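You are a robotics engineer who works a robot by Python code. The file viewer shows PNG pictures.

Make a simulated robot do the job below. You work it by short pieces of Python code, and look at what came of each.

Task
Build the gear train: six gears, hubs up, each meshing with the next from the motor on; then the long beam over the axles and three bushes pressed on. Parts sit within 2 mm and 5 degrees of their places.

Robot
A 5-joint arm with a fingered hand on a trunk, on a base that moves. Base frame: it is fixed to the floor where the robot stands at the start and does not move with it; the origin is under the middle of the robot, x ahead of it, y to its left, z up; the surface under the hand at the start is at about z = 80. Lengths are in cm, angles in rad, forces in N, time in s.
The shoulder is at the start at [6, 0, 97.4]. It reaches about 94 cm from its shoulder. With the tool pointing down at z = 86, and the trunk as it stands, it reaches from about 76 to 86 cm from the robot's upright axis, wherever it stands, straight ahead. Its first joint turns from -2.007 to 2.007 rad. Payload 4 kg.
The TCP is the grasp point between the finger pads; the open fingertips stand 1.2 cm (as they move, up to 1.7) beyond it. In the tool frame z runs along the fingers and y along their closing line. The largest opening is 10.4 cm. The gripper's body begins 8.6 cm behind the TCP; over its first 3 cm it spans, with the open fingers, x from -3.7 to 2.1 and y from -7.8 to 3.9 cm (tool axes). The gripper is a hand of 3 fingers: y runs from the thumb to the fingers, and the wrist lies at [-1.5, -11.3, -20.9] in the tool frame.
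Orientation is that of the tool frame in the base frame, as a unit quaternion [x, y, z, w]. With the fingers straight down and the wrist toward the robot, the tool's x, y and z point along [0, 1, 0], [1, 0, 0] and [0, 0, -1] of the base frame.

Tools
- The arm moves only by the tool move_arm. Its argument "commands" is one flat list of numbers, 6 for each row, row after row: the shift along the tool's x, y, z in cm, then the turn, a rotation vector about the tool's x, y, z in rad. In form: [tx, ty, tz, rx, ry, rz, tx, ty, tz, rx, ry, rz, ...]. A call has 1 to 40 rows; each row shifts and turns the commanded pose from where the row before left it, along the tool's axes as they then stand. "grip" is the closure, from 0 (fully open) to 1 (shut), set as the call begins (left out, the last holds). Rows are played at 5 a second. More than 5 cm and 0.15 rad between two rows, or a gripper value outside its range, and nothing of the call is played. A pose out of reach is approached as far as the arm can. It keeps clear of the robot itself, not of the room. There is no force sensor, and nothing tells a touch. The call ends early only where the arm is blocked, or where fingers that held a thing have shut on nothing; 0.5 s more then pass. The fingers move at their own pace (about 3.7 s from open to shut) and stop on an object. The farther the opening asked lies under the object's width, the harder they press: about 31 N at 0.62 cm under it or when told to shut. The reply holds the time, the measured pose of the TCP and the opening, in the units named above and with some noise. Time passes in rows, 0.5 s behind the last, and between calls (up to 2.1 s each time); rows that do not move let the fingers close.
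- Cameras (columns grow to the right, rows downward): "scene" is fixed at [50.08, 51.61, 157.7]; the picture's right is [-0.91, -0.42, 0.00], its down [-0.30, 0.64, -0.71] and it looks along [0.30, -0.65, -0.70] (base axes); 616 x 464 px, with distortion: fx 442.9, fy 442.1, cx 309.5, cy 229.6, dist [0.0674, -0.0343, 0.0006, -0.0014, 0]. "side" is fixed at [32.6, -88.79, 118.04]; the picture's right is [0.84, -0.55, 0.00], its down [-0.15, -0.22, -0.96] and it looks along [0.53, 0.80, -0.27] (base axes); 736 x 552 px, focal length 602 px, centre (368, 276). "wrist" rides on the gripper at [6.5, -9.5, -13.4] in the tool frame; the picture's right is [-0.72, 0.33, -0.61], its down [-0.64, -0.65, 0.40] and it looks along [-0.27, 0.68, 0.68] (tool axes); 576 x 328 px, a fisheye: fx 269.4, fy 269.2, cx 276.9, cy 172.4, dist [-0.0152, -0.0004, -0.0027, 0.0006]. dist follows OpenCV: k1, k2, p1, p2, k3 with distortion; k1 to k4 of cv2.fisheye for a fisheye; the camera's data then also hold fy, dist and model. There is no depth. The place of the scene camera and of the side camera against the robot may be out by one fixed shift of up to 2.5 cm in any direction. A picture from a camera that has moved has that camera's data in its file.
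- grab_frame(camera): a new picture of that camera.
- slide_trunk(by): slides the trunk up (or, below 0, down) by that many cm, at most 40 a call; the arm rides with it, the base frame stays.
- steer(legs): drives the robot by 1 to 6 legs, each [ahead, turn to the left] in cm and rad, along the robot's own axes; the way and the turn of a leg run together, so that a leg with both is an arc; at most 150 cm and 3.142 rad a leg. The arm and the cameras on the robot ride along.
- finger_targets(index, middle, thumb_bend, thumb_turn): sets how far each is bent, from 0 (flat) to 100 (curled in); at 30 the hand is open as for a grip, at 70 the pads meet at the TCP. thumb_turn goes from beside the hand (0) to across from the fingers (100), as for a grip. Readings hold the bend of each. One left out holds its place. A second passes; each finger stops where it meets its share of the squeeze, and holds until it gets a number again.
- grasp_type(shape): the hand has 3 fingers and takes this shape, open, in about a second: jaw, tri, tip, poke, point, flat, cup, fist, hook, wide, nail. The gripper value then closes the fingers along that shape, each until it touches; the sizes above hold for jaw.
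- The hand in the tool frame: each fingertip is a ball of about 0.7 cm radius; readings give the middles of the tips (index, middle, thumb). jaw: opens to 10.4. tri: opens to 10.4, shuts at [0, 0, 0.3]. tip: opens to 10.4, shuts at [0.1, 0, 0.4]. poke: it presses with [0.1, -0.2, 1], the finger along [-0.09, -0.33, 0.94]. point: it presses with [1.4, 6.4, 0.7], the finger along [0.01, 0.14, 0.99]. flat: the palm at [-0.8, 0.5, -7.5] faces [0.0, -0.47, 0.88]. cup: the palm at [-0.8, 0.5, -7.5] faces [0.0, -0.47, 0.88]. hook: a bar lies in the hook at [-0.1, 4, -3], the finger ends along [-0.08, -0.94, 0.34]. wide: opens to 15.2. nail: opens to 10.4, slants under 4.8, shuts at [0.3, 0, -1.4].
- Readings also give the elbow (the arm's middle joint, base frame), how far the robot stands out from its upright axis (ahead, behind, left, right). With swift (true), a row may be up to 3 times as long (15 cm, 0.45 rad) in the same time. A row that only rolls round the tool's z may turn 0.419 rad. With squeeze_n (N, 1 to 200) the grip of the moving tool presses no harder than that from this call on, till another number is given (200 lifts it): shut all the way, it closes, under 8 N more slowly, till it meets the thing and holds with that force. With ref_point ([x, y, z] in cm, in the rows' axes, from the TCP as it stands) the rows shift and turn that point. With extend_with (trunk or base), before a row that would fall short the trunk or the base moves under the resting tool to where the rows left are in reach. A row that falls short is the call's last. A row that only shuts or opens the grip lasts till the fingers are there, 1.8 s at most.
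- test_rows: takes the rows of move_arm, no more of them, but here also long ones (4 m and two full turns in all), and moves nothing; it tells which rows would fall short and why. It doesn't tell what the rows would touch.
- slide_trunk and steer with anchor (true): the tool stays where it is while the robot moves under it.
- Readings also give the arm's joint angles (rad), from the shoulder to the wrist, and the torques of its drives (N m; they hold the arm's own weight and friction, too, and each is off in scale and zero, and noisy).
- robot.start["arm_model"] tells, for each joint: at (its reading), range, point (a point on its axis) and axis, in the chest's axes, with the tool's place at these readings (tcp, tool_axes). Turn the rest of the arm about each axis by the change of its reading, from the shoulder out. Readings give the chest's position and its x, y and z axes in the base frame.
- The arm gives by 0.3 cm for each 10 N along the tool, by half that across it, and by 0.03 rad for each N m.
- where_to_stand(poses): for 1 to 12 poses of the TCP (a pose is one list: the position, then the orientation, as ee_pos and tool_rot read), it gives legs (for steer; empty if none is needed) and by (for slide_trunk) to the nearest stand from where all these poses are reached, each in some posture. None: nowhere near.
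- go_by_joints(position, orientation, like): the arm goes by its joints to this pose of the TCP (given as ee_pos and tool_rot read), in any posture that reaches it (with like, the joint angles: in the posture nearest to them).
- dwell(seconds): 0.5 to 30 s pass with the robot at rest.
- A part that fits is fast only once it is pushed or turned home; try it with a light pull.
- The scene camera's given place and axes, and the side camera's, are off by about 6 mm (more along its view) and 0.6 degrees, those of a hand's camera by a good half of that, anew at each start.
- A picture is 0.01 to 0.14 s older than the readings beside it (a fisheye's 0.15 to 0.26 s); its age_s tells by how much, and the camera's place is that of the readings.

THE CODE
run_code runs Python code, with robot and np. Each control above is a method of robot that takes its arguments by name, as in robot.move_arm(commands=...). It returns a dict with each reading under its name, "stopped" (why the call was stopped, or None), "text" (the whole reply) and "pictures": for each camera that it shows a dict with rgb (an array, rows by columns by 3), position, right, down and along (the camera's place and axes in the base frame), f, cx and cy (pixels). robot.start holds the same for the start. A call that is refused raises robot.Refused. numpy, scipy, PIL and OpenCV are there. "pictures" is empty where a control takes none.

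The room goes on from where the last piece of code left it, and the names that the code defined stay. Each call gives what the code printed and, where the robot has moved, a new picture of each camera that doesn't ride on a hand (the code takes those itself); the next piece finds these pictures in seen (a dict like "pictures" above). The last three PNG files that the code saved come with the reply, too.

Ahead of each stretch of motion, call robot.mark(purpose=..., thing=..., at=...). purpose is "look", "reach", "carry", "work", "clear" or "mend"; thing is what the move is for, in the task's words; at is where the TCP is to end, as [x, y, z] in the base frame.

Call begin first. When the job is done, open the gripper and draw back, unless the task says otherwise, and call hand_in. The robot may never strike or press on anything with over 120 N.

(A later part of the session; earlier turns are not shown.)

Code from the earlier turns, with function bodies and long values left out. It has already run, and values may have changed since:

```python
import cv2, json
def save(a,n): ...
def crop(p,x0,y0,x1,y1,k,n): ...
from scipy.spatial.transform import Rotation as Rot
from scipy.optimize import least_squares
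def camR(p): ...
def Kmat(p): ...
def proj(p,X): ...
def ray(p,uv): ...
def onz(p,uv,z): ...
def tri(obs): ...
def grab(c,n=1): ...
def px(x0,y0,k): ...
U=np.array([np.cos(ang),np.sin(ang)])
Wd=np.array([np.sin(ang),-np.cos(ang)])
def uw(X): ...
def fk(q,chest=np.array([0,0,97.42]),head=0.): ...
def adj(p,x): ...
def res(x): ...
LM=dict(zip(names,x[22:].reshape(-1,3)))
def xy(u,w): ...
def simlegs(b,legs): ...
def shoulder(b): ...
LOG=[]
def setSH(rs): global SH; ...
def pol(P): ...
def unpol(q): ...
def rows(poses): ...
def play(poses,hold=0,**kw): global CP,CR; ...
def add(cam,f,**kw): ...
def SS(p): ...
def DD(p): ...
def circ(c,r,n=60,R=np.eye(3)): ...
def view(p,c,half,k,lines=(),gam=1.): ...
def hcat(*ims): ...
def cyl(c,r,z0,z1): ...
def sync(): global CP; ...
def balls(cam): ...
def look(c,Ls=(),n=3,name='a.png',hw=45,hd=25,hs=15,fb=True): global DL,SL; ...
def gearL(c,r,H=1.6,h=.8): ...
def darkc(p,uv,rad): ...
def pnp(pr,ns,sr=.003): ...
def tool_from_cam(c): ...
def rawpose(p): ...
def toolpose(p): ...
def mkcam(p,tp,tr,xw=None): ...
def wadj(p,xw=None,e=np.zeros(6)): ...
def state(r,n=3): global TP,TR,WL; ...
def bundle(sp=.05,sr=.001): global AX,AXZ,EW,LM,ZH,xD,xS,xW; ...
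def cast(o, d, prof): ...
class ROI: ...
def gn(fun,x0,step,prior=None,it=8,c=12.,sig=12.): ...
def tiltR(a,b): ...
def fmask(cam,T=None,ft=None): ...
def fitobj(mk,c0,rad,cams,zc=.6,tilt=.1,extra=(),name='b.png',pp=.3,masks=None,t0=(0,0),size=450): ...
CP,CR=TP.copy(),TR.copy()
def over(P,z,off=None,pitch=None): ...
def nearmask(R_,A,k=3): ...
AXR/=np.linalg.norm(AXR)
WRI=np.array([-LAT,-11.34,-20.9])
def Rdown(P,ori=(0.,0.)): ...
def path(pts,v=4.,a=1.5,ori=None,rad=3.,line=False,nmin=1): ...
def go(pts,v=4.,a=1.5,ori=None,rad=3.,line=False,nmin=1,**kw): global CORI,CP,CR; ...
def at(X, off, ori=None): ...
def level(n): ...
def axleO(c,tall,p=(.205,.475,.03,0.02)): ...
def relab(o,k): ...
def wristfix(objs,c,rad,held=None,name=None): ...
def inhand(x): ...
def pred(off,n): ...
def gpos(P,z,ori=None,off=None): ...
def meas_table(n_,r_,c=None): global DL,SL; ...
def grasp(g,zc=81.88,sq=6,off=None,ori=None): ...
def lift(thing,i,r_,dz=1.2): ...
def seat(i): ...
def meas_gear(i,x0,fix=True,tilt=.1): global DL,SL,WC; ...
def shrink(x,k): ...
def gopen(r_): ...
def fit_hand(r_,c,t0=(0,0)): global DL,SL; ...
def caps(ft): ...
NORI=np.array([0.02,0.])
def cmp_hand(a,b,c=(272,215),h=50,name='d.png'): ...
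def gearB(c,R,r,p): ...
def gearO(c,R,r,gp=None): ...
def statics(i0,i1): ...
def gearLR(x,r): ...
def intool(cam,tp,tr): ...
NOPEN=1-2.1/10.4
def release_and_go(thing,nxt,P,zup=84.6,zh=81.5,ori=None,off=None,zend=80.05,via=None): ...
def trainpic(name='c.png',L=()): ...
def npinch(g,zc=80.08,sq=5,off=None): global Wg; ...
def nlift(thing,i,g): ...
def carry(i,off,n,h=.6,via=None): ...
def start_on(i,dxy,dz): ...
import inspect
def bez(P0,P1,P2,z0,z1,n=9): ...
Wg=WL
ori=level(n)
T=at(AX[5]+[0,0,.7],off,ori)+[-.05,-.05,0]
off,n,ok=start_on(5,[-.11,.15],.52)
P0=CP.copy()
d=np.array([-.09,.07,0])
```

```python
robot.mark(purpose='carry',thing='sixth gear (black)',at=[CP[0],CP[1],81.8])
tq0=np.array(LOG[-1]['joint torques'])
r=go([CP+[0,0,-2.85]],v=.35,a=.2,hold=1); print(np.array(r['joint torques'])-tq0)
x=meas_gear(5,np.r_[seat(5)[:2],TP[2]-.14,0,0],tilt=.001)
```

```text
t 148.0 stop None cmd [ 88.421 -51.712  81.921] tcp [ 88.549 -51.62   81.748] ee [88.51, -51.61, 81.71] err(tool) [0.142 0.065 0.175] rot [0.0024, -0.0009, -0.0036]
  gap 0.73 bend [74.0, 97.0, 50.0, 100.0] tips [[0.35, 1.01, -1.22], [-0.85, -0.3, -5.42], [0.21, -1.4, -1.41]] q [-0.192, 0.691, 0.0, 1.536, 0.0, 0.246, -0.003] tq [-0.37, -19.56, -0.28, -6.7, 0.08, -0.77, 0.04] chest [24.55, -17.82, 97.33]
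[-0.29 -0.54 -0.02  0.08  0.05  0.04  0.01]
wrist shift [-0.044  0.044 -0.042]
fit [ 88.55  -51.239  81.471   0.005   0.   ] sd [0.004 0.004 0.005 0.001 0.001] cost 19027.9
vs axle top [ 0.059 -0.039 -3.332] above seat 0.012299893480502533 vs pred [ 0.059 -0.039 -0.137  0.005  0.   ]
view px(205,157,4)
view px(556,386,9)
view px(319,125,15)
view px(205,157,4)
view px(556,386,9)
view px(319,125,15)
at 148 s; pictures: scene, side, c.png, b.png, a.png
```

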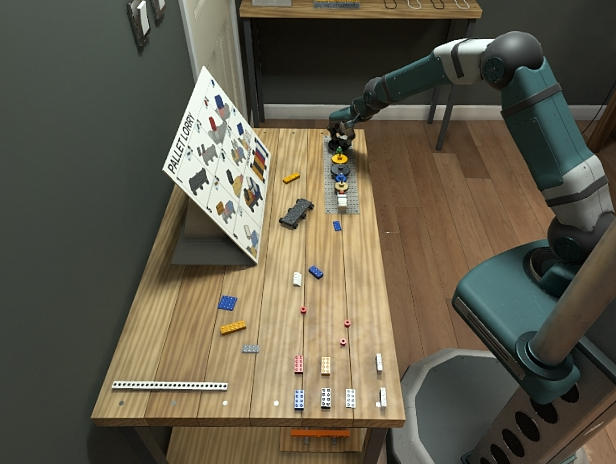

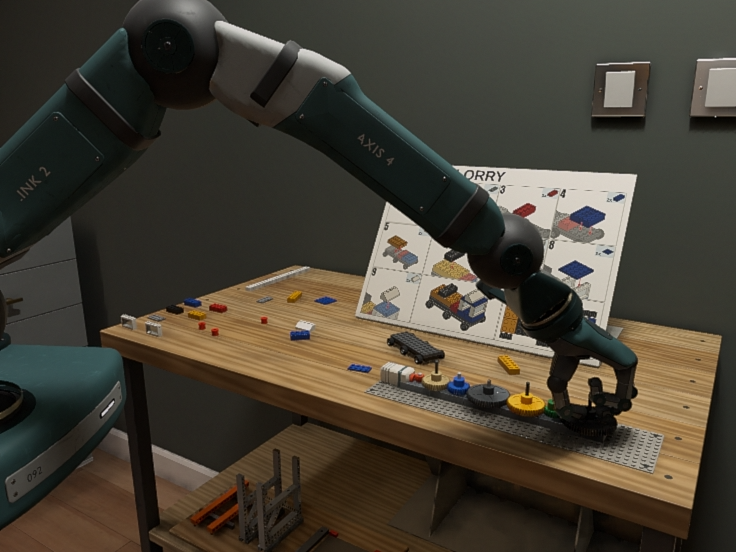

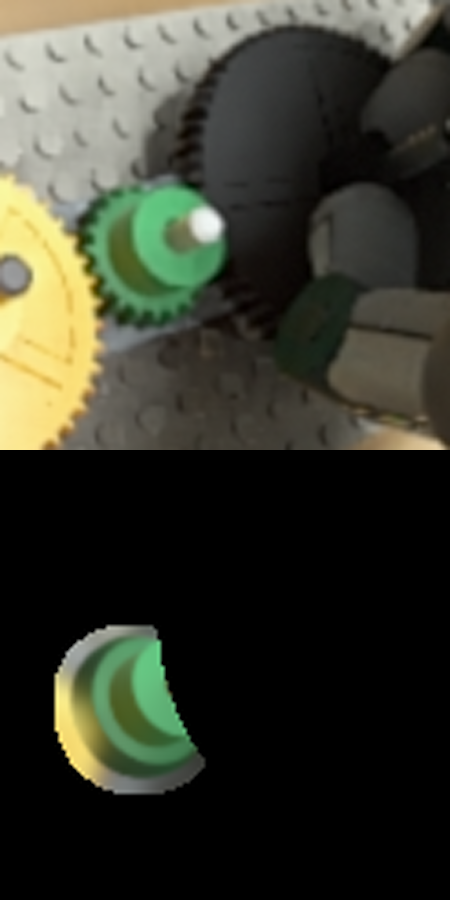

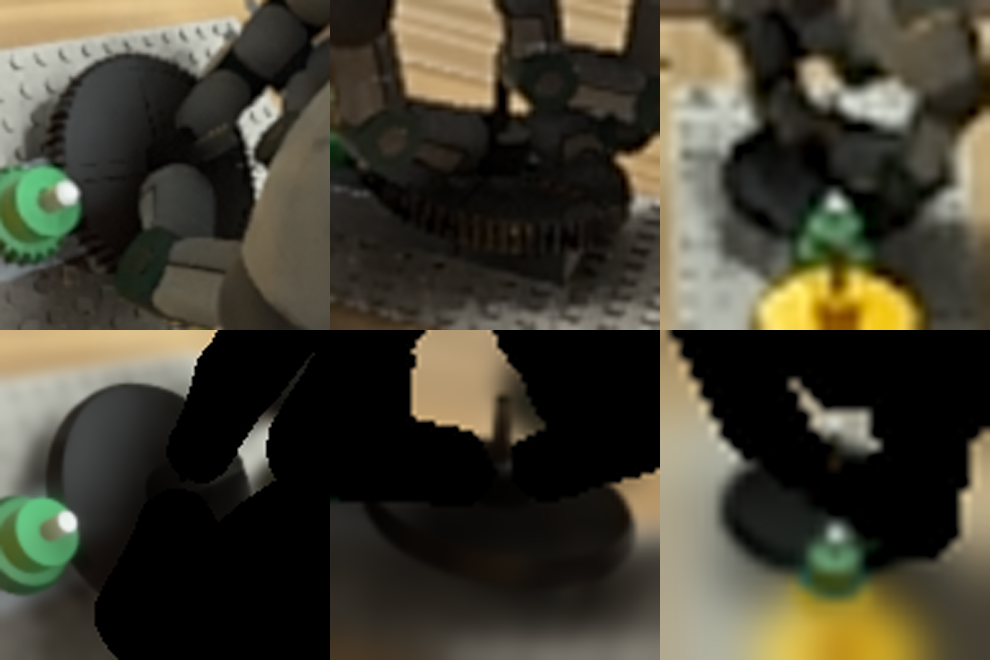

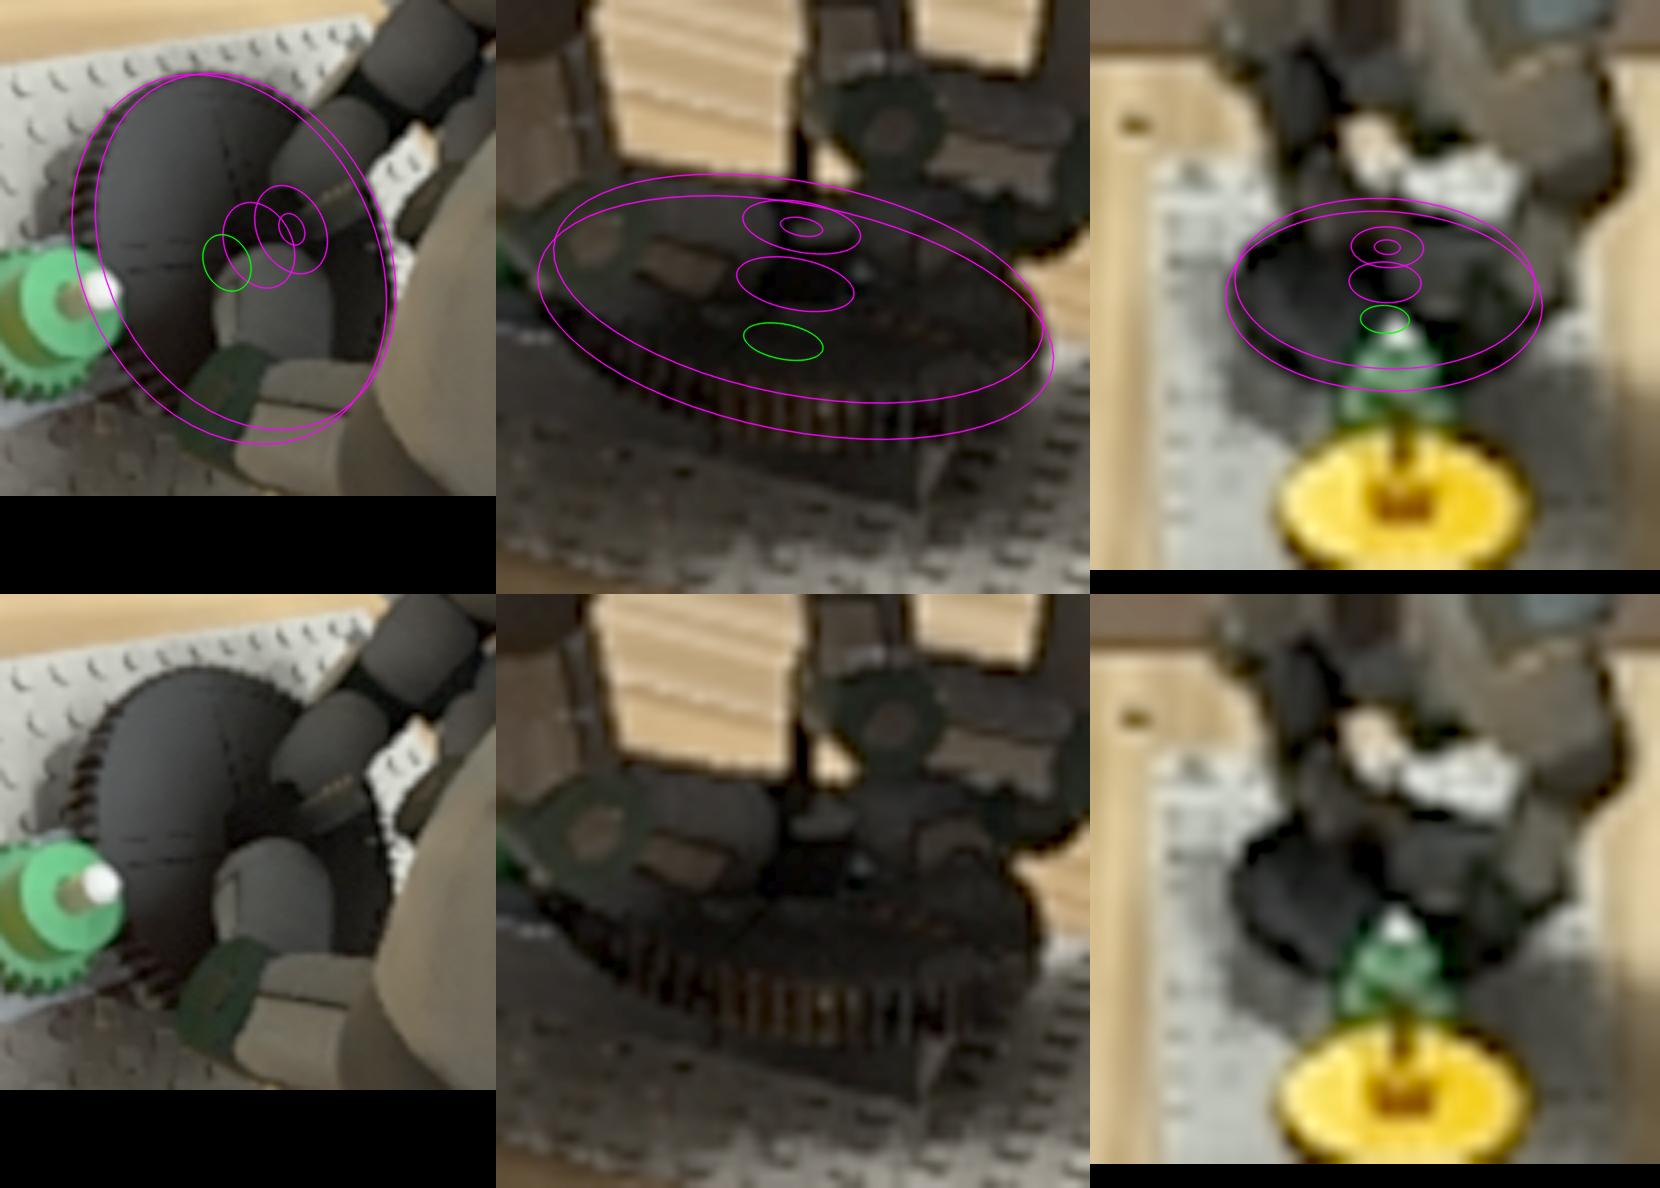

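```python
NPL=6
print(NOPEN,AXR,WRI,{k:LM[k] for k in LM})
BC=(LM['h0']+LM['h24'])/2; bd=LM['h24']-LM['h0']; BA=np.arctan2(bd[1],bd[0]); print(BC,BA,np.linalg.norm(bd),uw(BC))
def horiz(roll,P,p0=.02):
    return least_squares(lambda p:Rdown(P,(p[0],roll))[2,1]-np.sin(p0),[0.]).x[0]
for ro in (0,.3,.4,.45,.5):
    o=(horiz(ro,BC),ro); R=Rdown(BC,o); print(ro,o,'gamma',np.degrees(np.arctan2(R[1,1],R[0,1])-BA),'x z',R[2,0])
SL=grab('scene',6); DL=grab('side',6)
save(np.vstack([view(SS(SL),BC,(70,14),12,(),1),view(DD(DL),BC,(70,20),12,(),1)]),'a.png')
```

```text
0.7980769230769231 [0.    0.602 0.799] [ -1.52 -11.34 -20.9 ] {'blue': array([83.721, -6.189, 81.685]), 'tan': array([ 69.989, -10.429,  81.684]), 'black': array([97.4  , 13.689, 81.678]), 'yellow': array([80.489,  4.124, 81.68 ]), 'grey': array([67.359, -1.315, 81.678]), 'green': array([72.309,  9.016, 81.685]), 'b1': array([73.55 ,  4.679, 80.979]), 'b2': array([64.288,  3.798, 80.99 ]), 'b3': array([63.51 ,  8.031, 80.988]), 'n3': array([77.796, 27.234, 80.016]), 'n4': array([69.764, 23.613, 80.015]), 'n2': array([85.833, 30.85 , 80.015]), 'n1': array([93.93 , 34.448, 80.016]), 'cFL': array([48.716, 16.829, 80.014]), 'cBL': array([96.816, 38.464, 80.017]), 'h0': array([79.264, 24.885, 80.608]), 'h24': array([96.872, 32.464, 80.606]), 'pl1': array([ 74.167, -28.245,  80.275]), 'pl3': array([ 87.987, -58.846,  80.246]), 'pl4': array([ 94.544, -55.894,  80.272]), 'cFR': array([ 85.455, -65.222,  80.012]), 'bTL': array([101.925,   3.944, 106.451]), 'bTR': array([118.717, -34.334, 106.503]), 'm1': array([ 88.491, -61.056,  80.016]), 'm2': array([ 96.492, -57.445,  80.022]), 'tan2': array([ 70.139, -17.303,  81.688]), 'a1b': array([ 80.655, -33.672,  81.459]), 'a1t': array([ 80.655, -33.672,  84.803]), 'a2b': array([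 81.961, -36.593,  81.459]), 'a2t': array([ 81.961, -36.593,  83.9  ]), 'a3b': array([ 83.594, -40.245,  81.459]), 'a3t': array([ 83.594, -40.245,  83.9  ]), 'a4b': array([ 85.553, -44.627,  81.459]), 'a4t': array([ 85.553, -44.627,  84.803]), 'a5b': array([ 86.859, -47.548,  81.459]), 'a5t': array([ 86.859, -47.548,  83.9  ]), 'a6b': array([ 88.492, -51.2  ,  81.459]), 'a6t': array([ 88.492, -51.2  ,  84.803])}
[88.068 28.675 80.607] 0.40646378958537405 19.16943233510095 [[41.312  5.563]]
0 (np.float64(0.019999999999982438), 0) gamma 16.06539646138862 x z 0.0
0.3 (np.float64(0.042674017225657175), 0.3) gamma 1.6919700473941102 x z 0.18775485587508736
0.4 (np.float64(0.06097452473453745), 0.4) gamma -2.983388894541521 x z 0.2528734338204269
0.45 (np.float64(0.0723763885586748), 0.45) gamma -5.2867233360766015 x z 0.286203139348125
0.5 (np.float64(0.08538431796995273), 0.5) gamma -7.562831307277432 x z 0.3201266974689247
view px(100,371,12)
view px(210,257,12)
at 148 s; pictures: a.png
```

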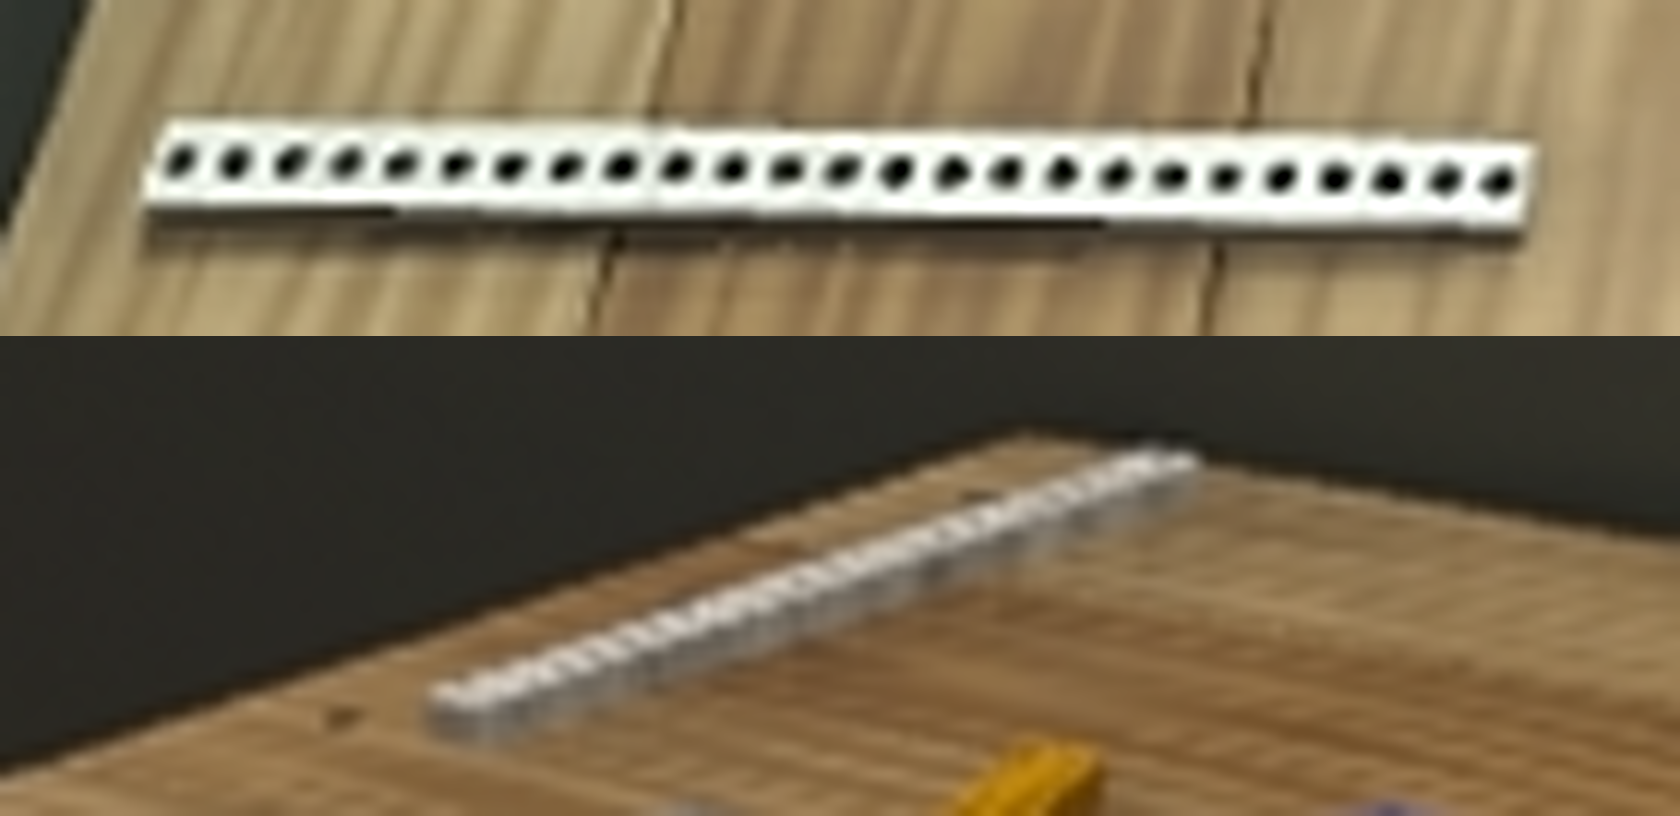

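```python
if 'cast0' not in globals(): cast0=cast
def cast(o,d,prof):
    if not isinstance(prof,dict): return cast0(o,d,prof)
    lo=np.array([-prof['L']/2,-prof['W']/2,0]); hi=np.array([prof['L']/2,prof['W']/2,prof['H']])
    t1=(lo-o)/d; t2=(hi-o)/d; tn=np.minimum(t1,t2); T=tn.max(1); ax=tn.argmax(1); ok=(T<np.maximum(t1,t2).min(1))&(T>0)
    P=o+d*T[:,None]; k=np.clip(np.round(P[:,0]/.8),-12,12); hole=(ax==2)&((P[:,0]-.8*k)**2+P[:,1]**2<prof['r']**2)
    I=np.where(ok,np.where(hole,3,ax),-1); return np.where(ok,T,np.inf),I,P
BP=dict(L=20.,W=1.2,H=.6,r=.25)
def beamR(x): return Rot.from_euler('ZYX',x[3:6]).as_matrix()
def beamO(x,bp=None,k=0): return (np.array(x[:3]),beamR(x),BP if bp is None else bp,[1+k,2+k,3+k,4+k])
def beamL(x,holes=range(-12,13)):
    R=beamR(x); c=np.array(x[:3]); a,b,h=BP['L']/2,BP['W']/2,BP['H']; out=[]
    for z in (0,h):
        Q=np.array([[-a,-b,z],[a,-b,z],[a,b,z],[-a,b,z],[-a,-b,z]]); out.append(c+np.vstack([np.linspace(Q[i],Q[i+1],25) for i in range(4)])@R.T)
    return out+[circ(c+R@[.8*k,0,h],BP['r'],20,R) for k in holes]
def bmask(cam,x,grow=4):
    m=np.zeros(cam['rgb'].shape[:2],np.uint8); R=beamR(x)
    for s0 in np.arange(-10,10,1.):
        Q=np.array([[s,b,z] for s in (s0,s0+1) for b in (-.6,.6) for z in (0,.6)])@R.T+x[:3]
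        cv2.fillConvexPoly(m,cv2.convexHull((proj(cam,Q)*16).astype(np.int32)),1,8,4)
    return cv2.dilate(m,np.ones((2*grow+1,)*2,np.uint8))>0
def bROI(cam,m,ss=3):
    R_=ROI.__new__(ROI); s=R_; ys,xs=np.nonzero(m); s.cam=cam; s.x0,s.x1,s.y0,s.y1=xs.min(),xs.max()+1,ys.min(),ys.max()+1
    s.img=cam['f32'][s.y0:s.y1,s.x0:s.x1]; s.h,s.w=s.img.shape[:2]; s.ss=ss; s.blur=.6
    Y,X=np.mgrid[:s.h*ss,:s.w*ss]
    s.d=ray(cam,np.c_[(s.x0+(X+((Y%ss)+.5)/ss)/ss-.5).ravel(),(s.y0+(Y+((X%ss)+.5)/ss)/ss-.5).ravel()]); s.ok=m[s.y0:s.y1,s.x0:s.x1].copy(); return s
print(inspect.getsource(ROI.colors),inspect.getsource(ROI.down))
xb=np.r_[BC[:2],80.02,BA,0,0]; cams=[SS(SL),DD(DL)]
Rs=[bROI(c,bmask(c,xb,3),4) for c in cams]
def f(p):
    x=np.r_[p[:2],80.02,p[2],0,0]; bp=dict(L=p[3],W=p[4],H=p[5],r=p[6]); x2=x.copy(); x2[:3]+=p[7:10]
    return np.concatenate([R_.resid(R_.layers([beamO(xx,bp)])) for R_,xx in zip(Rs,(x,x2))])
p,sd,cs=gn(f,np.r_[BC[:2],BA,20,1.2,.6,.25,0,0,0],[.03,.03,.003,.05,.04,.04,.02,.04,.04,.04],[.3,.3,.03,.3,.3,.3,.1,.05,.05,.05],it=15); print(p,sd)
xb=np.r_[p[:2],80.02,p[2],0,0]
save(np.vstack([R_.show(1400)[:,:1390] for R_ in Rs]),'a.png')
```

```text
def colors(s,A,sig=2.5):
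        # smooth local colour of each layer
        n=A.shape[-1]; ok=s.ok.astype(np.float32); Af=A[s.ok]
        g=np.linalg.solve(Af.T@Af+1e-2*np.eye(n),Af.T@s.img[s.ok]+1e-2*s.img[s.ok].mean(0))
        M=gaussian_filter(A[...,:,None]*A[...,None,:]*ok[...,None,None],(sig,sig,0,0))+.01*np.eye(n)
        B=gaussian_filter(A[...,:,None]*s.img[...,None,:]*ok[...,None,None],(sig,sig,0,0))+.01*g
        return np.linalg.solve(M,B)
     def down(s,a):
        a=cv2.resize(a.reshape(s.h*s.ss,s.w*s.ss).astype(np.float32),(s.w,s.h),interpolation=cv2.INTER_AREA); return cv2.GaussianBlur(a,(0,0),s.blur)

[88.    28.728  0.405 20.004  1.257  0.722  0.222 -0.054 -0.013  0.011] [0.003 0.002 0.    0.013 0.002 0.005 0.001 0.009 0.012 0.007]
at 148 s; pictures: a.png
```

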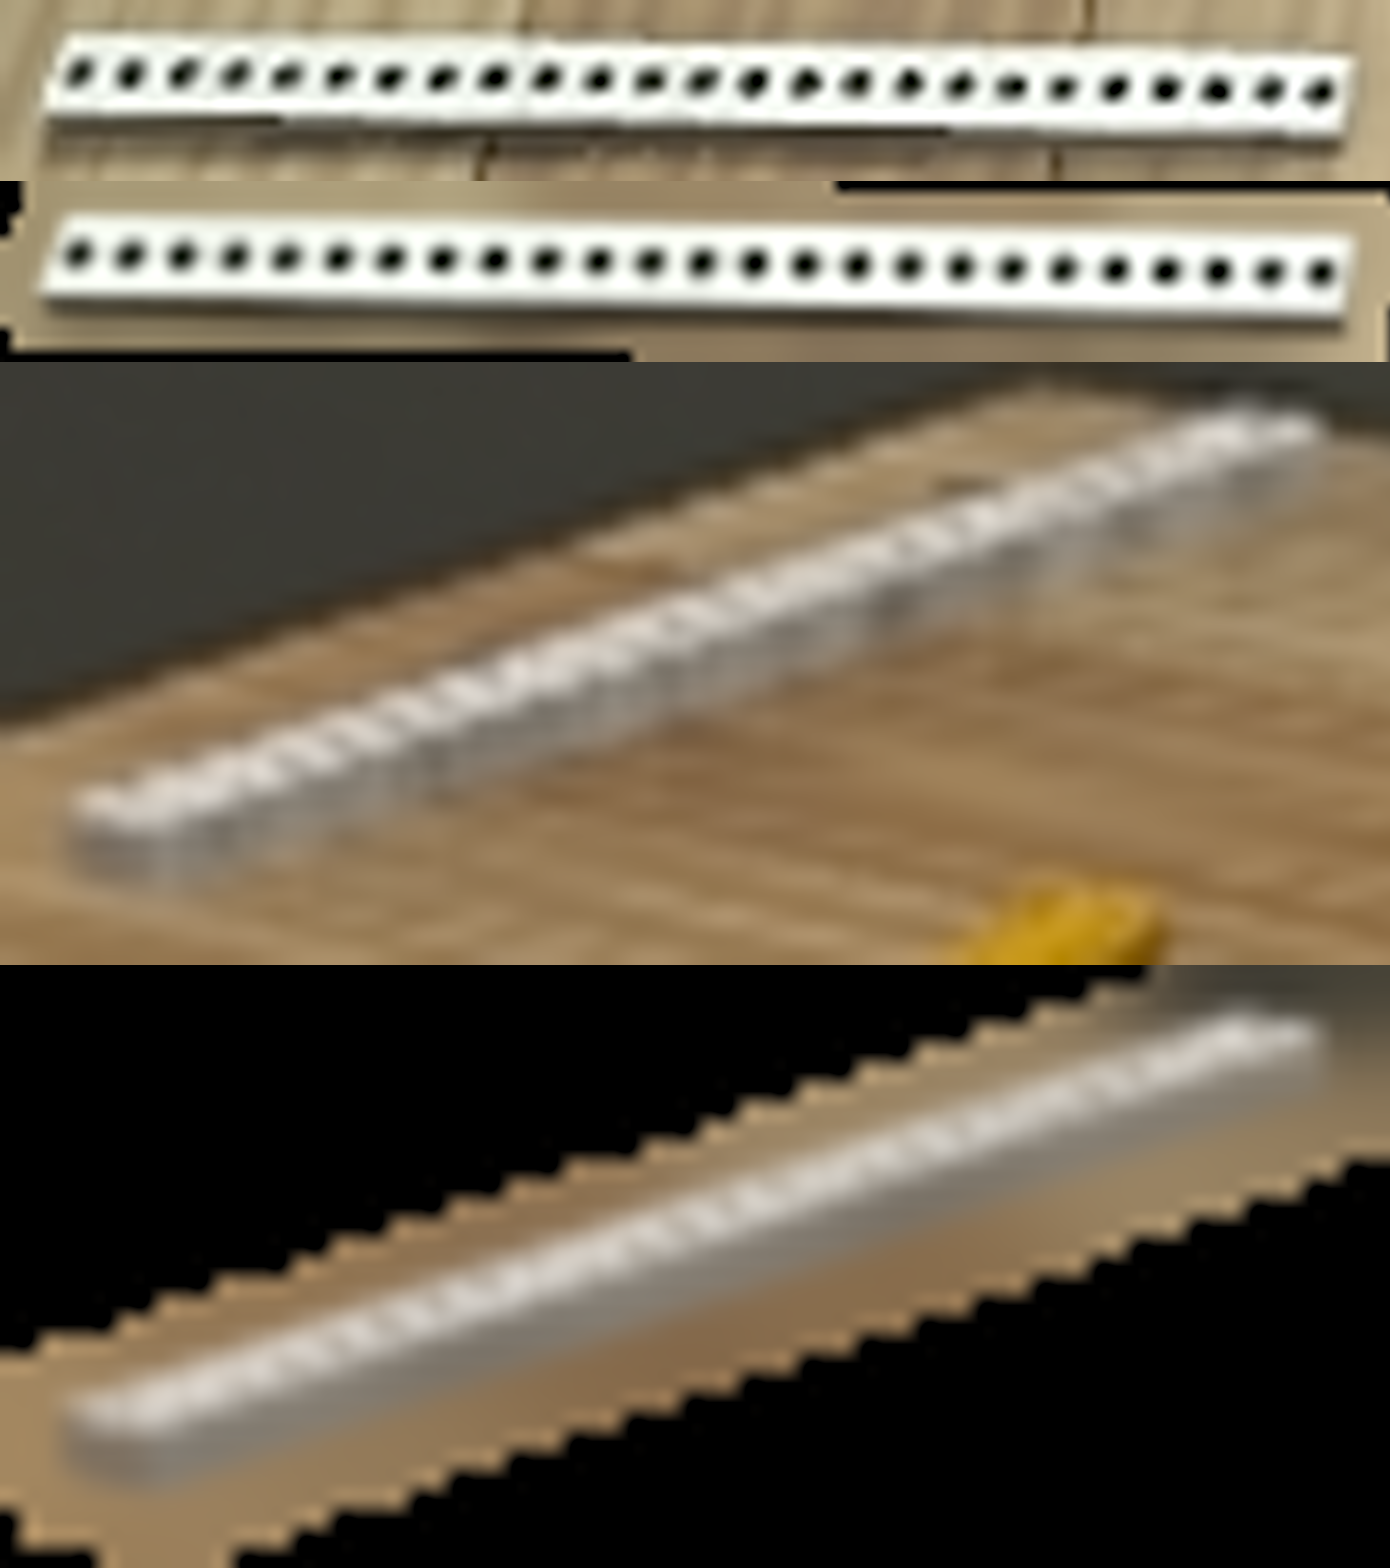

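```python
BOPEN=1-4.6/10.4
BORI=(horiz(-.42,BC),-.42); BH=np.array([.26,-.05,-1.4])
robot.mark(purpose='clear',thing='sixth gear (black)',at=[CP[0],CP[1],85.0])
r=play([(CP.copy(),CR.copy())]+path([[CP[0],CP[1],85.0]],v=1.2,a=.5),grip=NOPEN,squeeze_n=20)
if not r['stopped']:
    T=at(np.r_[xb[:2],82.4],BH,BORI)
    robot.mark(purpose='reach',thing='long beam',at=(T+[0,0,-1.5]).tolist())
    pts=[CP+np.r_[-1.5*Wd,1.8]]+bez((8.8,60),(10,18),(35,7.8),86.9,85.)+[T+np.r_[-U,2.6],T]
    print(robot.test_rows(commands=rows(path(pts,3.5,1.2,BORI,2.5,True)))['text'])
    go(pts,v=3.5,a=1.2,rad=2.5,ori=BORI,hold=2,line=True,grip=BOPEN)
    look(xb[:3]+[0,0,1],beamL(xb),hw=100,hd=50,hs=50); trainpic()
```

```text
t 150.2 stop None cmd [ 88.421 -51.712  85.   ] tcp [ 88.598 -51.543  84.757] ee [88.56, -51.55, 84.74] err(tool) [0.232 0.071 0.245] rot [0.0026, -0.0008, -0.0049]
  gap 2.09 bend [72.0, 93.0, 50.0, 100.0] tips [[0.35, 1.78, -1.31], [-0.86, -0.38, -4.7], [0.22, -1.78, -1.45]] q [-0.194, 0.644, 0.0, 1.52, 0.0, 0.311, -0.003] tq [0.3, -19.29, -0.1, -7.11, 0.07, -0.64, -0.01] chest [24.55, -17.82, 97.33]
every row is in reach
fingertips at the last pose, as now bent (base frame): [[89.0, 30.4, 82.2], [88.0, 28.3, 85.7], [87.2, 27.2, 82.3]]
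t 156.7 stop None cmd [88.574 28.473 81.121] tcp [88.508 28.576 80.897] ee [88.48, 28.56, 80.85] err(tool) [0.165 0.05  0.188] rot [-0.0028, 0.0007, 0.0028]
  gap 4.5 bend [61.0, 93.0, 39.0, 100.0] tips [[0.08, 3.02, -1.24], [-0.86, -0.38, -4.7], [-0.02, -3.17, -1.44]] q [-1.384, 1.031, 0.0, 0.937, 0.0, 0.459, -0.417] tq [-0.41, -23.33, -0.17, -7.35, 0.08, -0.81, 0.04] chest [24.56, -17.8, 97.33]
view px(165,118,3)
view px(229,225,6)
view px(119,334,6)
view px(392,352,8)
view px(392,352,8)
at 157 s; pictures: scene, side, a.png, c.png
```

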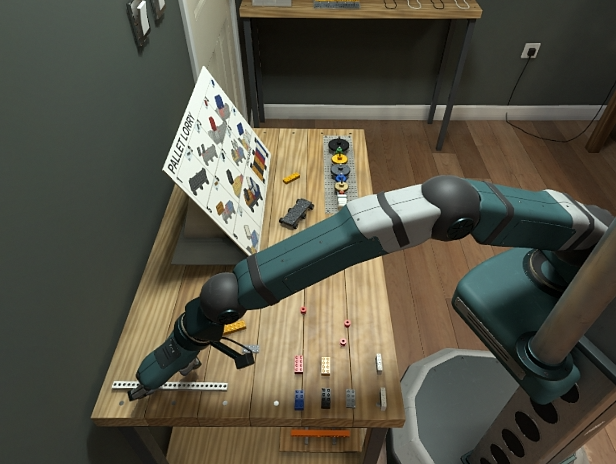

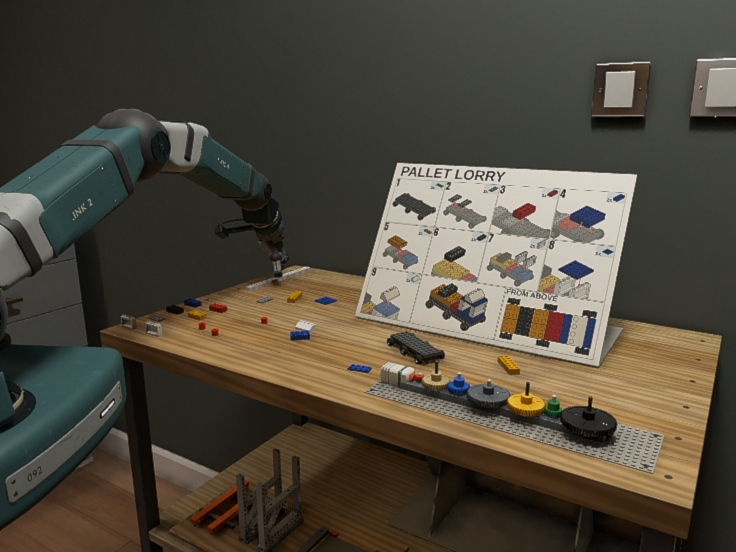

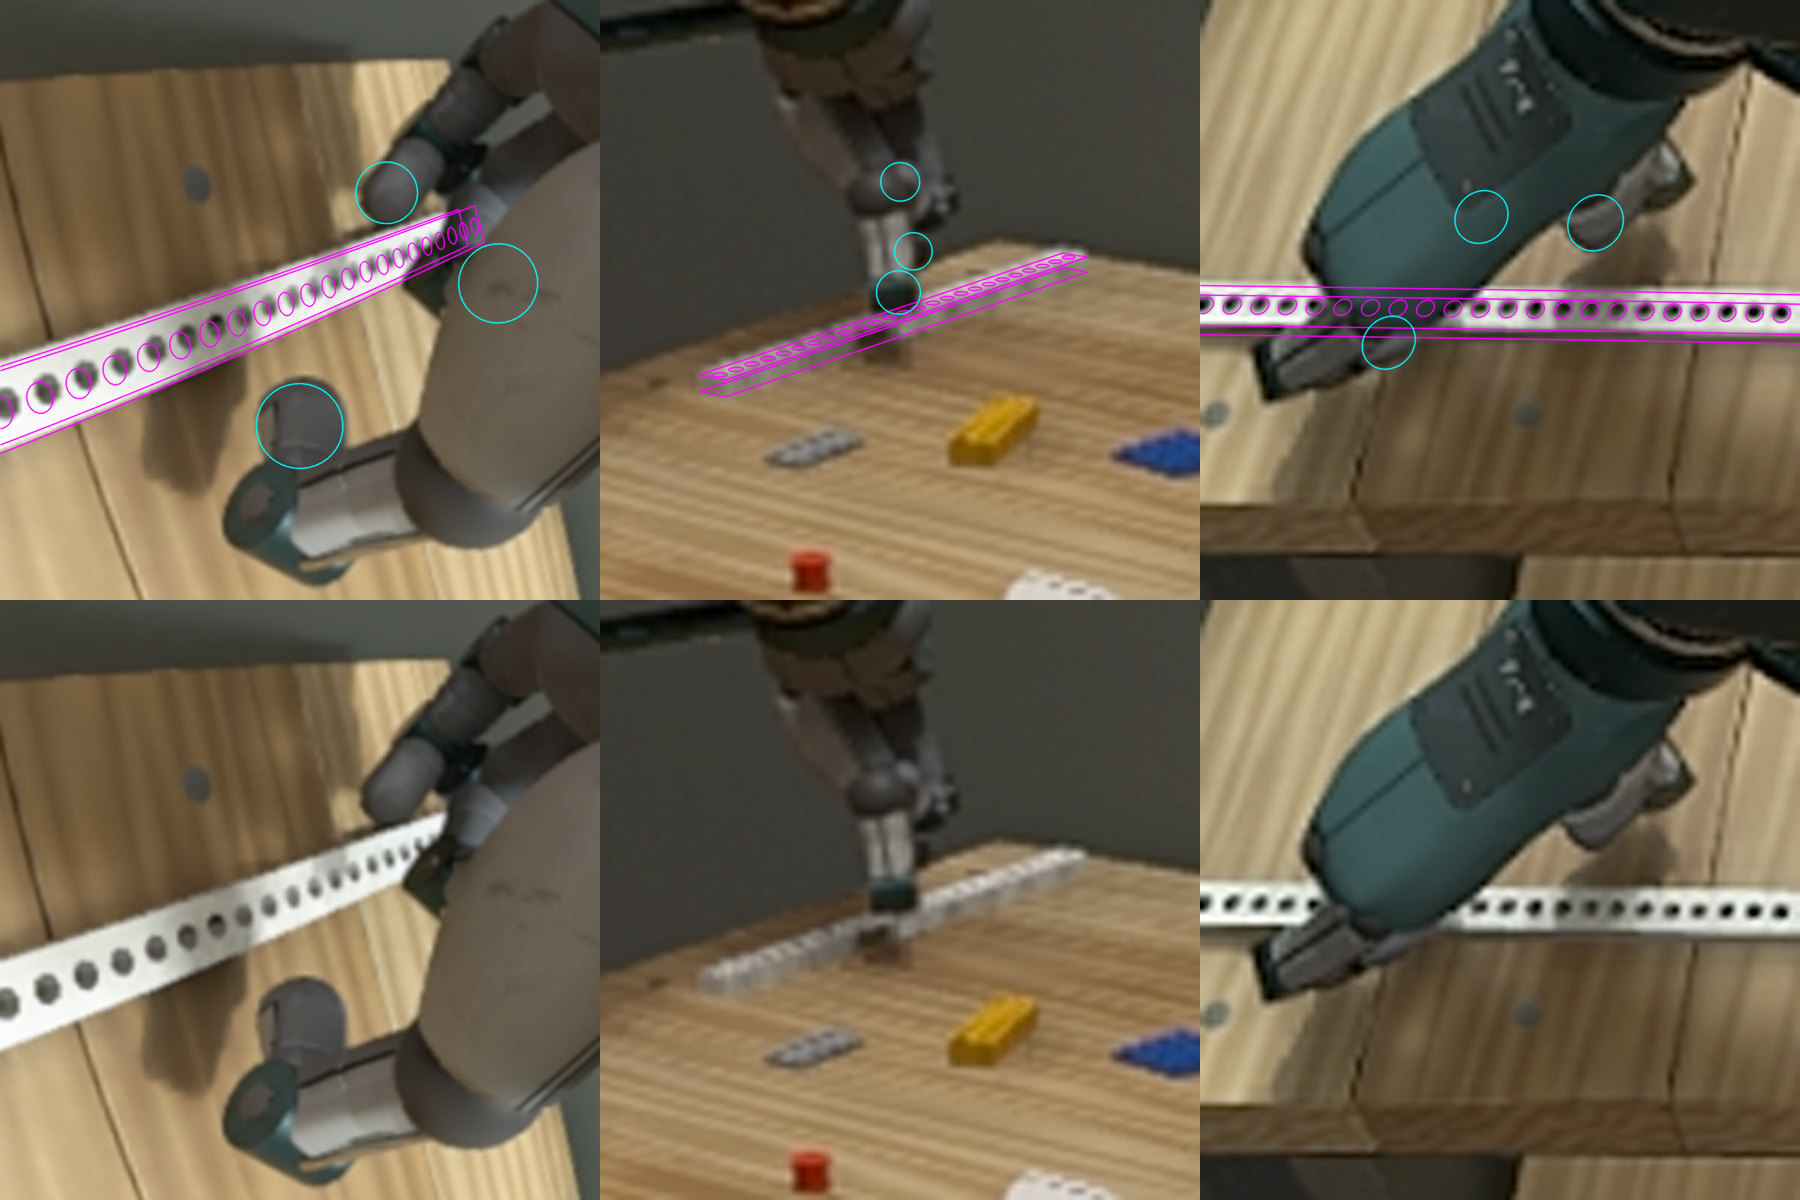

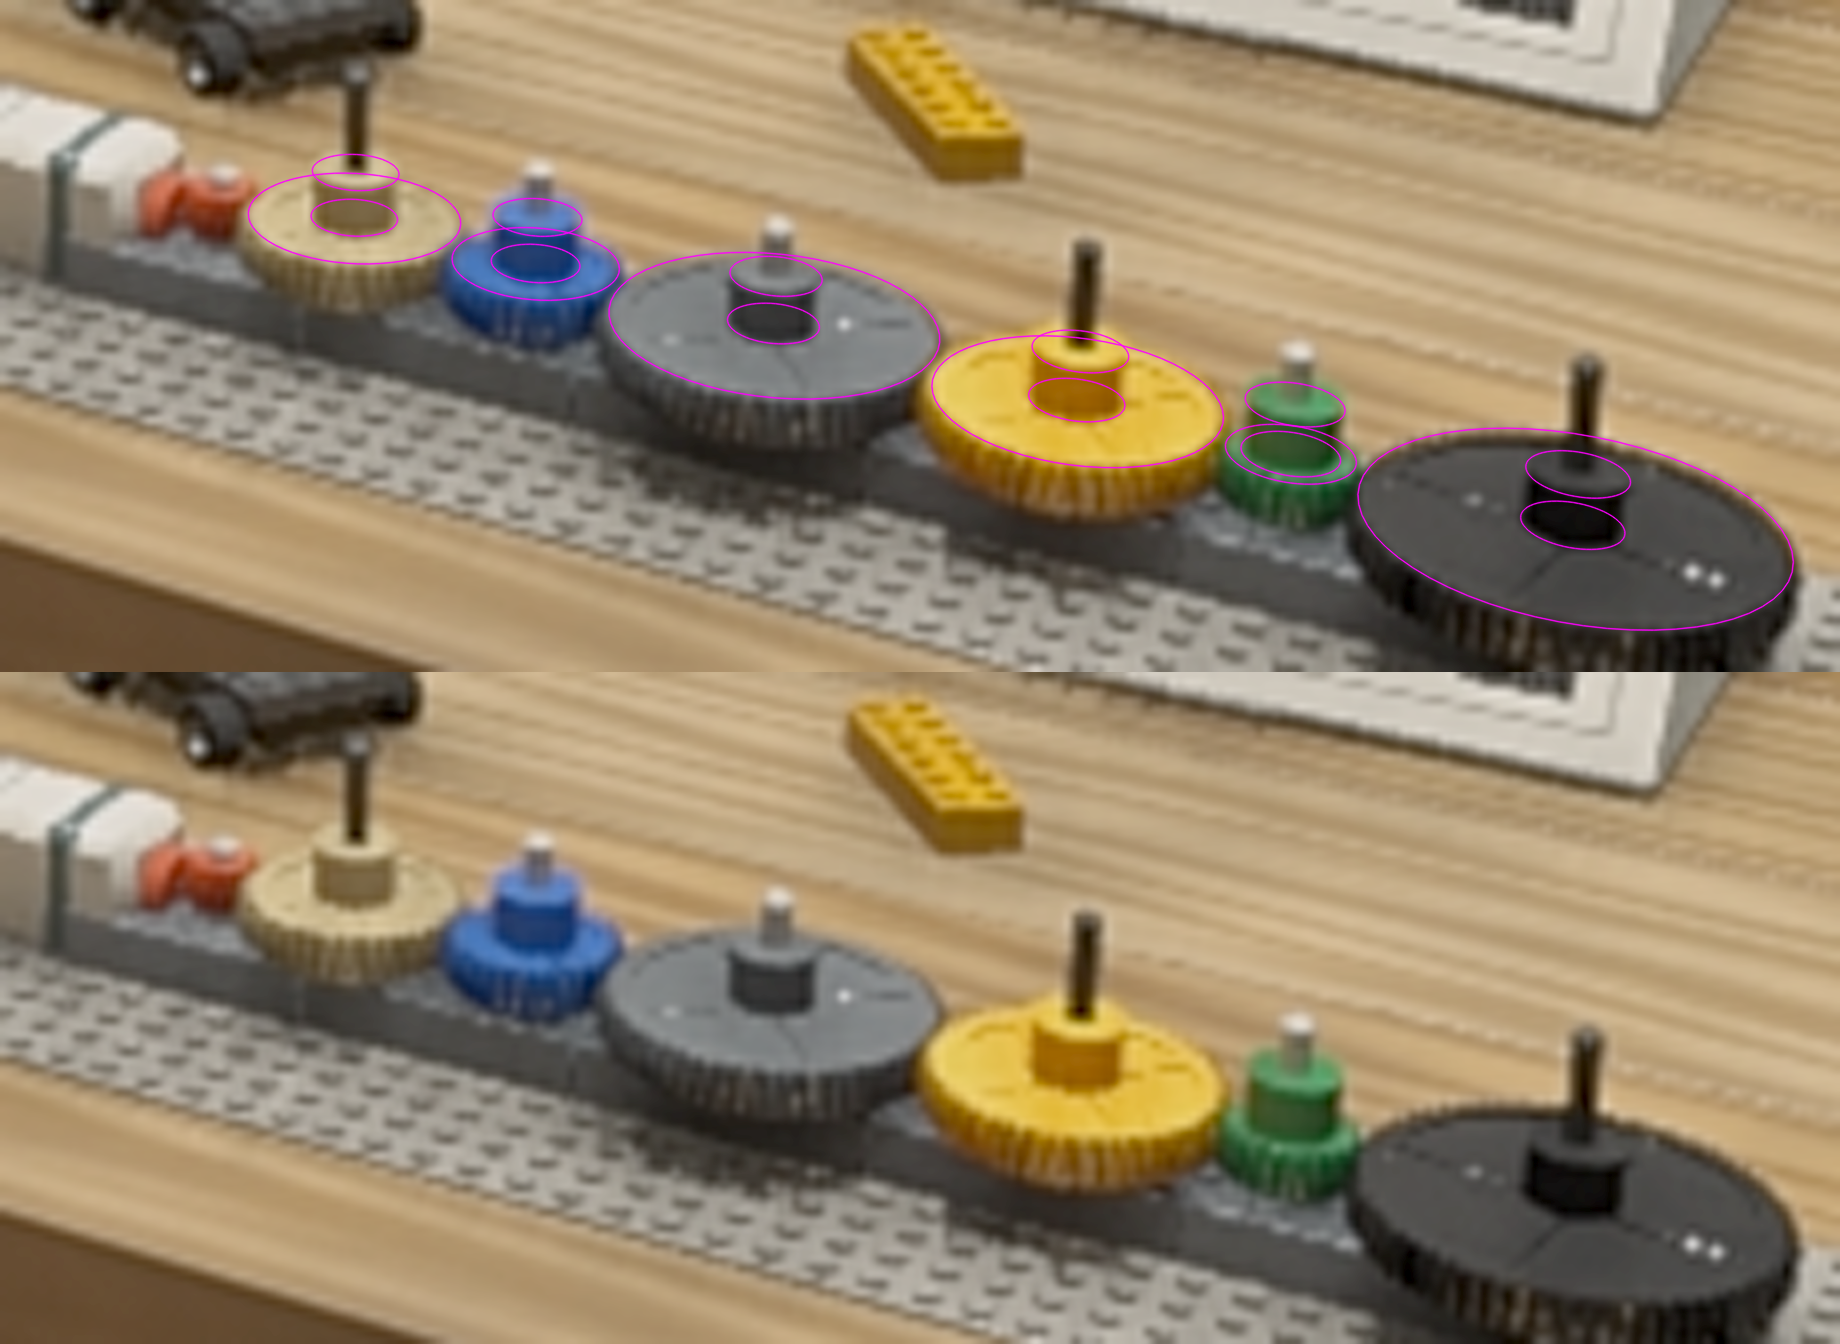

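```python
BP=dict(L=20.,W=1.2,H=.7,r=.24)
def handmask(cam):
    m=fmask(cam).astype(np.uint8)
    if cam.get('model')!='fisheye':
        for p,rr in [((-.5,2.5,-8.5),3.),((-.5,0,-10),3.6),((-.7,-3,-12),4),((-1,-6,-15),4.5),((-1.5,-11.3,-20.9),5),((6.5,-9.5,-13.4),3)]:
            c=TP+TR@np.array(p); d=c-cam['position']; d/=np.linalg.norm(d); a=np.cross(d,[0,0,1]); a/=np.linalg.norm(a)
            cv2.fillPoly(m,[(proj(cam,circ(c,rr,20,np.c_[a,np.cross(d,a),d]))*16).astype(np.int32)],1,8,4)
    return m>0
def fitbeam(x0,cams,pp,extra=(),name='b.png',dims=False,grow=4):
    x0=np.array(x0,float); Rs=[bROI(c,bmask(c,x0,grow)&~handmask(c),2 if c.get('model')=='fisheye' else 3) for c in cams]
    def f(p):
        bp=dict(L=20.,W=p[6],H=p[7],r=p[8]) if dims else None
        return np.concatenate([R_.resid(R_.layers([beamO(p,bp)]+list(extra))) for R_ in Rs])
    e=([BP['W'],BP['H'],BP['r']],[.02]*3,[.1]*3) if dims else ([],[],[])
    p,sd,cs=gn(f,np.r_[x0,e[0]],[.03]*3+[.003,.003,.03]+e[1],list(pp)+e[2],it=12); print('beam',p.round(4).tolist(),'sd',sd.round(4).tolist(),'cost',round(cs))
    ims=[R_.show(900) for R_ in Rs]; save(hcat(*ims),name); return p[:6]
def tipsrel(x):
    for n_,t in zip('imt',LOG[-1]['fingertips']): print(n_,beamR(x).T@(TP+TR@t-x[:3]),end='; ')
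    print('gamma',np.degrees(np.arctan2(TR[1,1],TR[0,1])-x[3]))
x1=fitbeam(xb+[.1,.15,0,0,0,0],[wadj(WL)],[.3,.3,.001,.02,.0001,.0001],dims=True); tipsrel(x1); print(x1-xb)
```

```text
beam [88.0164, 28.8626, 80.023, 0.4052, -0.0001, 0.0, 1.2701, 0.7782, 0.2444] sd [0.0007, 0.0006, 0.0008, 0.0001, 0.0001, 0.0001, 0.0008, 0.001, 0.0003] cost 5749
i [2.527 1.624 2.118]; m [-0.304 -0.406  5.623]; t [-2.469 -2.038  2.193]; gamma 35.83916757411473
[ 0.016  0.135  0.003 -0.    -0.     0.   ]
at 157 s; pictures: b.png
```

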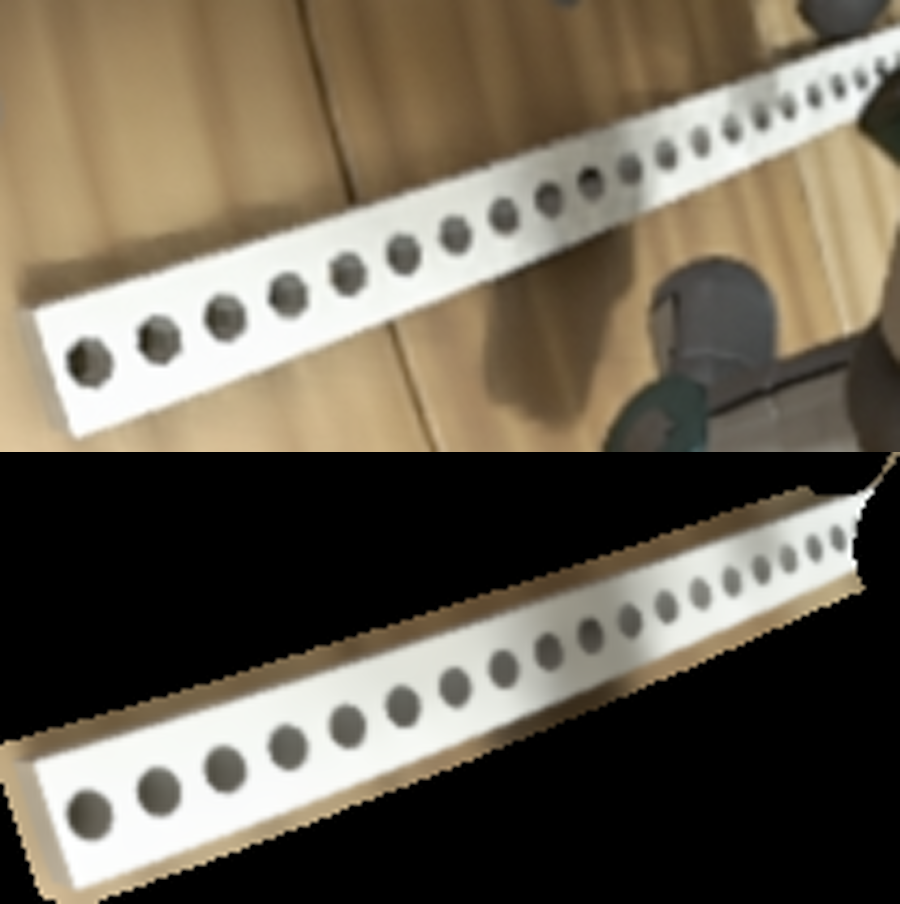

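```python
BP=dict(L=20.,W=1.26,H=.78,r=.244); xb=x1.copy()
e=CP-TP; e[2]=.13
T=at(np.r_[xb[:2],81.02],[.03,-.07,-1.35],BORI)+e
tq0=np.array(LOG[-1]['joint torques'])
r=go([T],v=.5,a=.3); d=np.array(r['joint torques'])-tq0; print(d); tipsrel(xb)
if abs(d[1])<2.2:
    T=at(np.r_[xb[:2],80.88],[.25,-.05,-1.4],NORI)+e
    robot.mark(purpose='work',thing='long beam',at=T.tolist())
    r=go([T],v=.5,a=.3,ori=NORI,grip=1-2.0/10.4,squeeze_n=5,hold=1)
look(xb[:3]+[0,0,1],beamL(xb)[:2],hw=100,hd=50,hs=75)
```

```text
t 157.7 stop None cmd [88.465 28.645 79.858] tcp [88.529 28.789 79.691] ee [88.52, 28.77, 79.66] err(tool) [0.063 0.153 0.16 ] rot [-0.0038, 0.0015, 0.0044]
  gap 4.5 bend [61.0, 93.0, 39.0, 100.0] tips [[0.08, 3.02, -1.24], [-0.86, -0.38, -4.7], [-0.02, -3.17, -1.44]] q [-1.386, 1.052, 0.0, 0.934, 0.0, 0.44, -0.415] tq [0.11, -23.05, -0.32, -7.56, 0.05, -0.8, 0.0] chest [24.55, -17.81, 97.33]
[ 0.52  0.28 -0.15 -0.21 -0.03  0.01 -0.04]
i [2.626 1.812 0.917]; m [-0.204 -0.226  4.417]; t [-2.365 -1.856  0.983]; gamma 35.914967388264714
t 160.0 stop None cmd [88.301 28.616 79.611] tcp [88.281 28.688 79.365] ee [88.27, 28.67, 79.33] err(tool) [0.068 0.026 0.246] rot [0.0028, -0.0015, -0.0036]
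  gap 1.91 bend [72.0, 94.0, 50.0, 100.0] tips [[0.17, 1.67, -1.23], [-0.92, -0.4, -4.79], [0.23, -1.87, -1.56]] q [-1.367, 1.077, 0.0, 0.885, 0.0, 0.517, -0.003] tq [-0.02, -23.45, -0.23, -7.65, 0.07, -0.7, -0.03] chest [24.55, -17.8, 97.33]
view px(181,112,3)
view px(229,225,6)
view px(94,310,4)
at 160 s; pictures: scene, side, a.png
```

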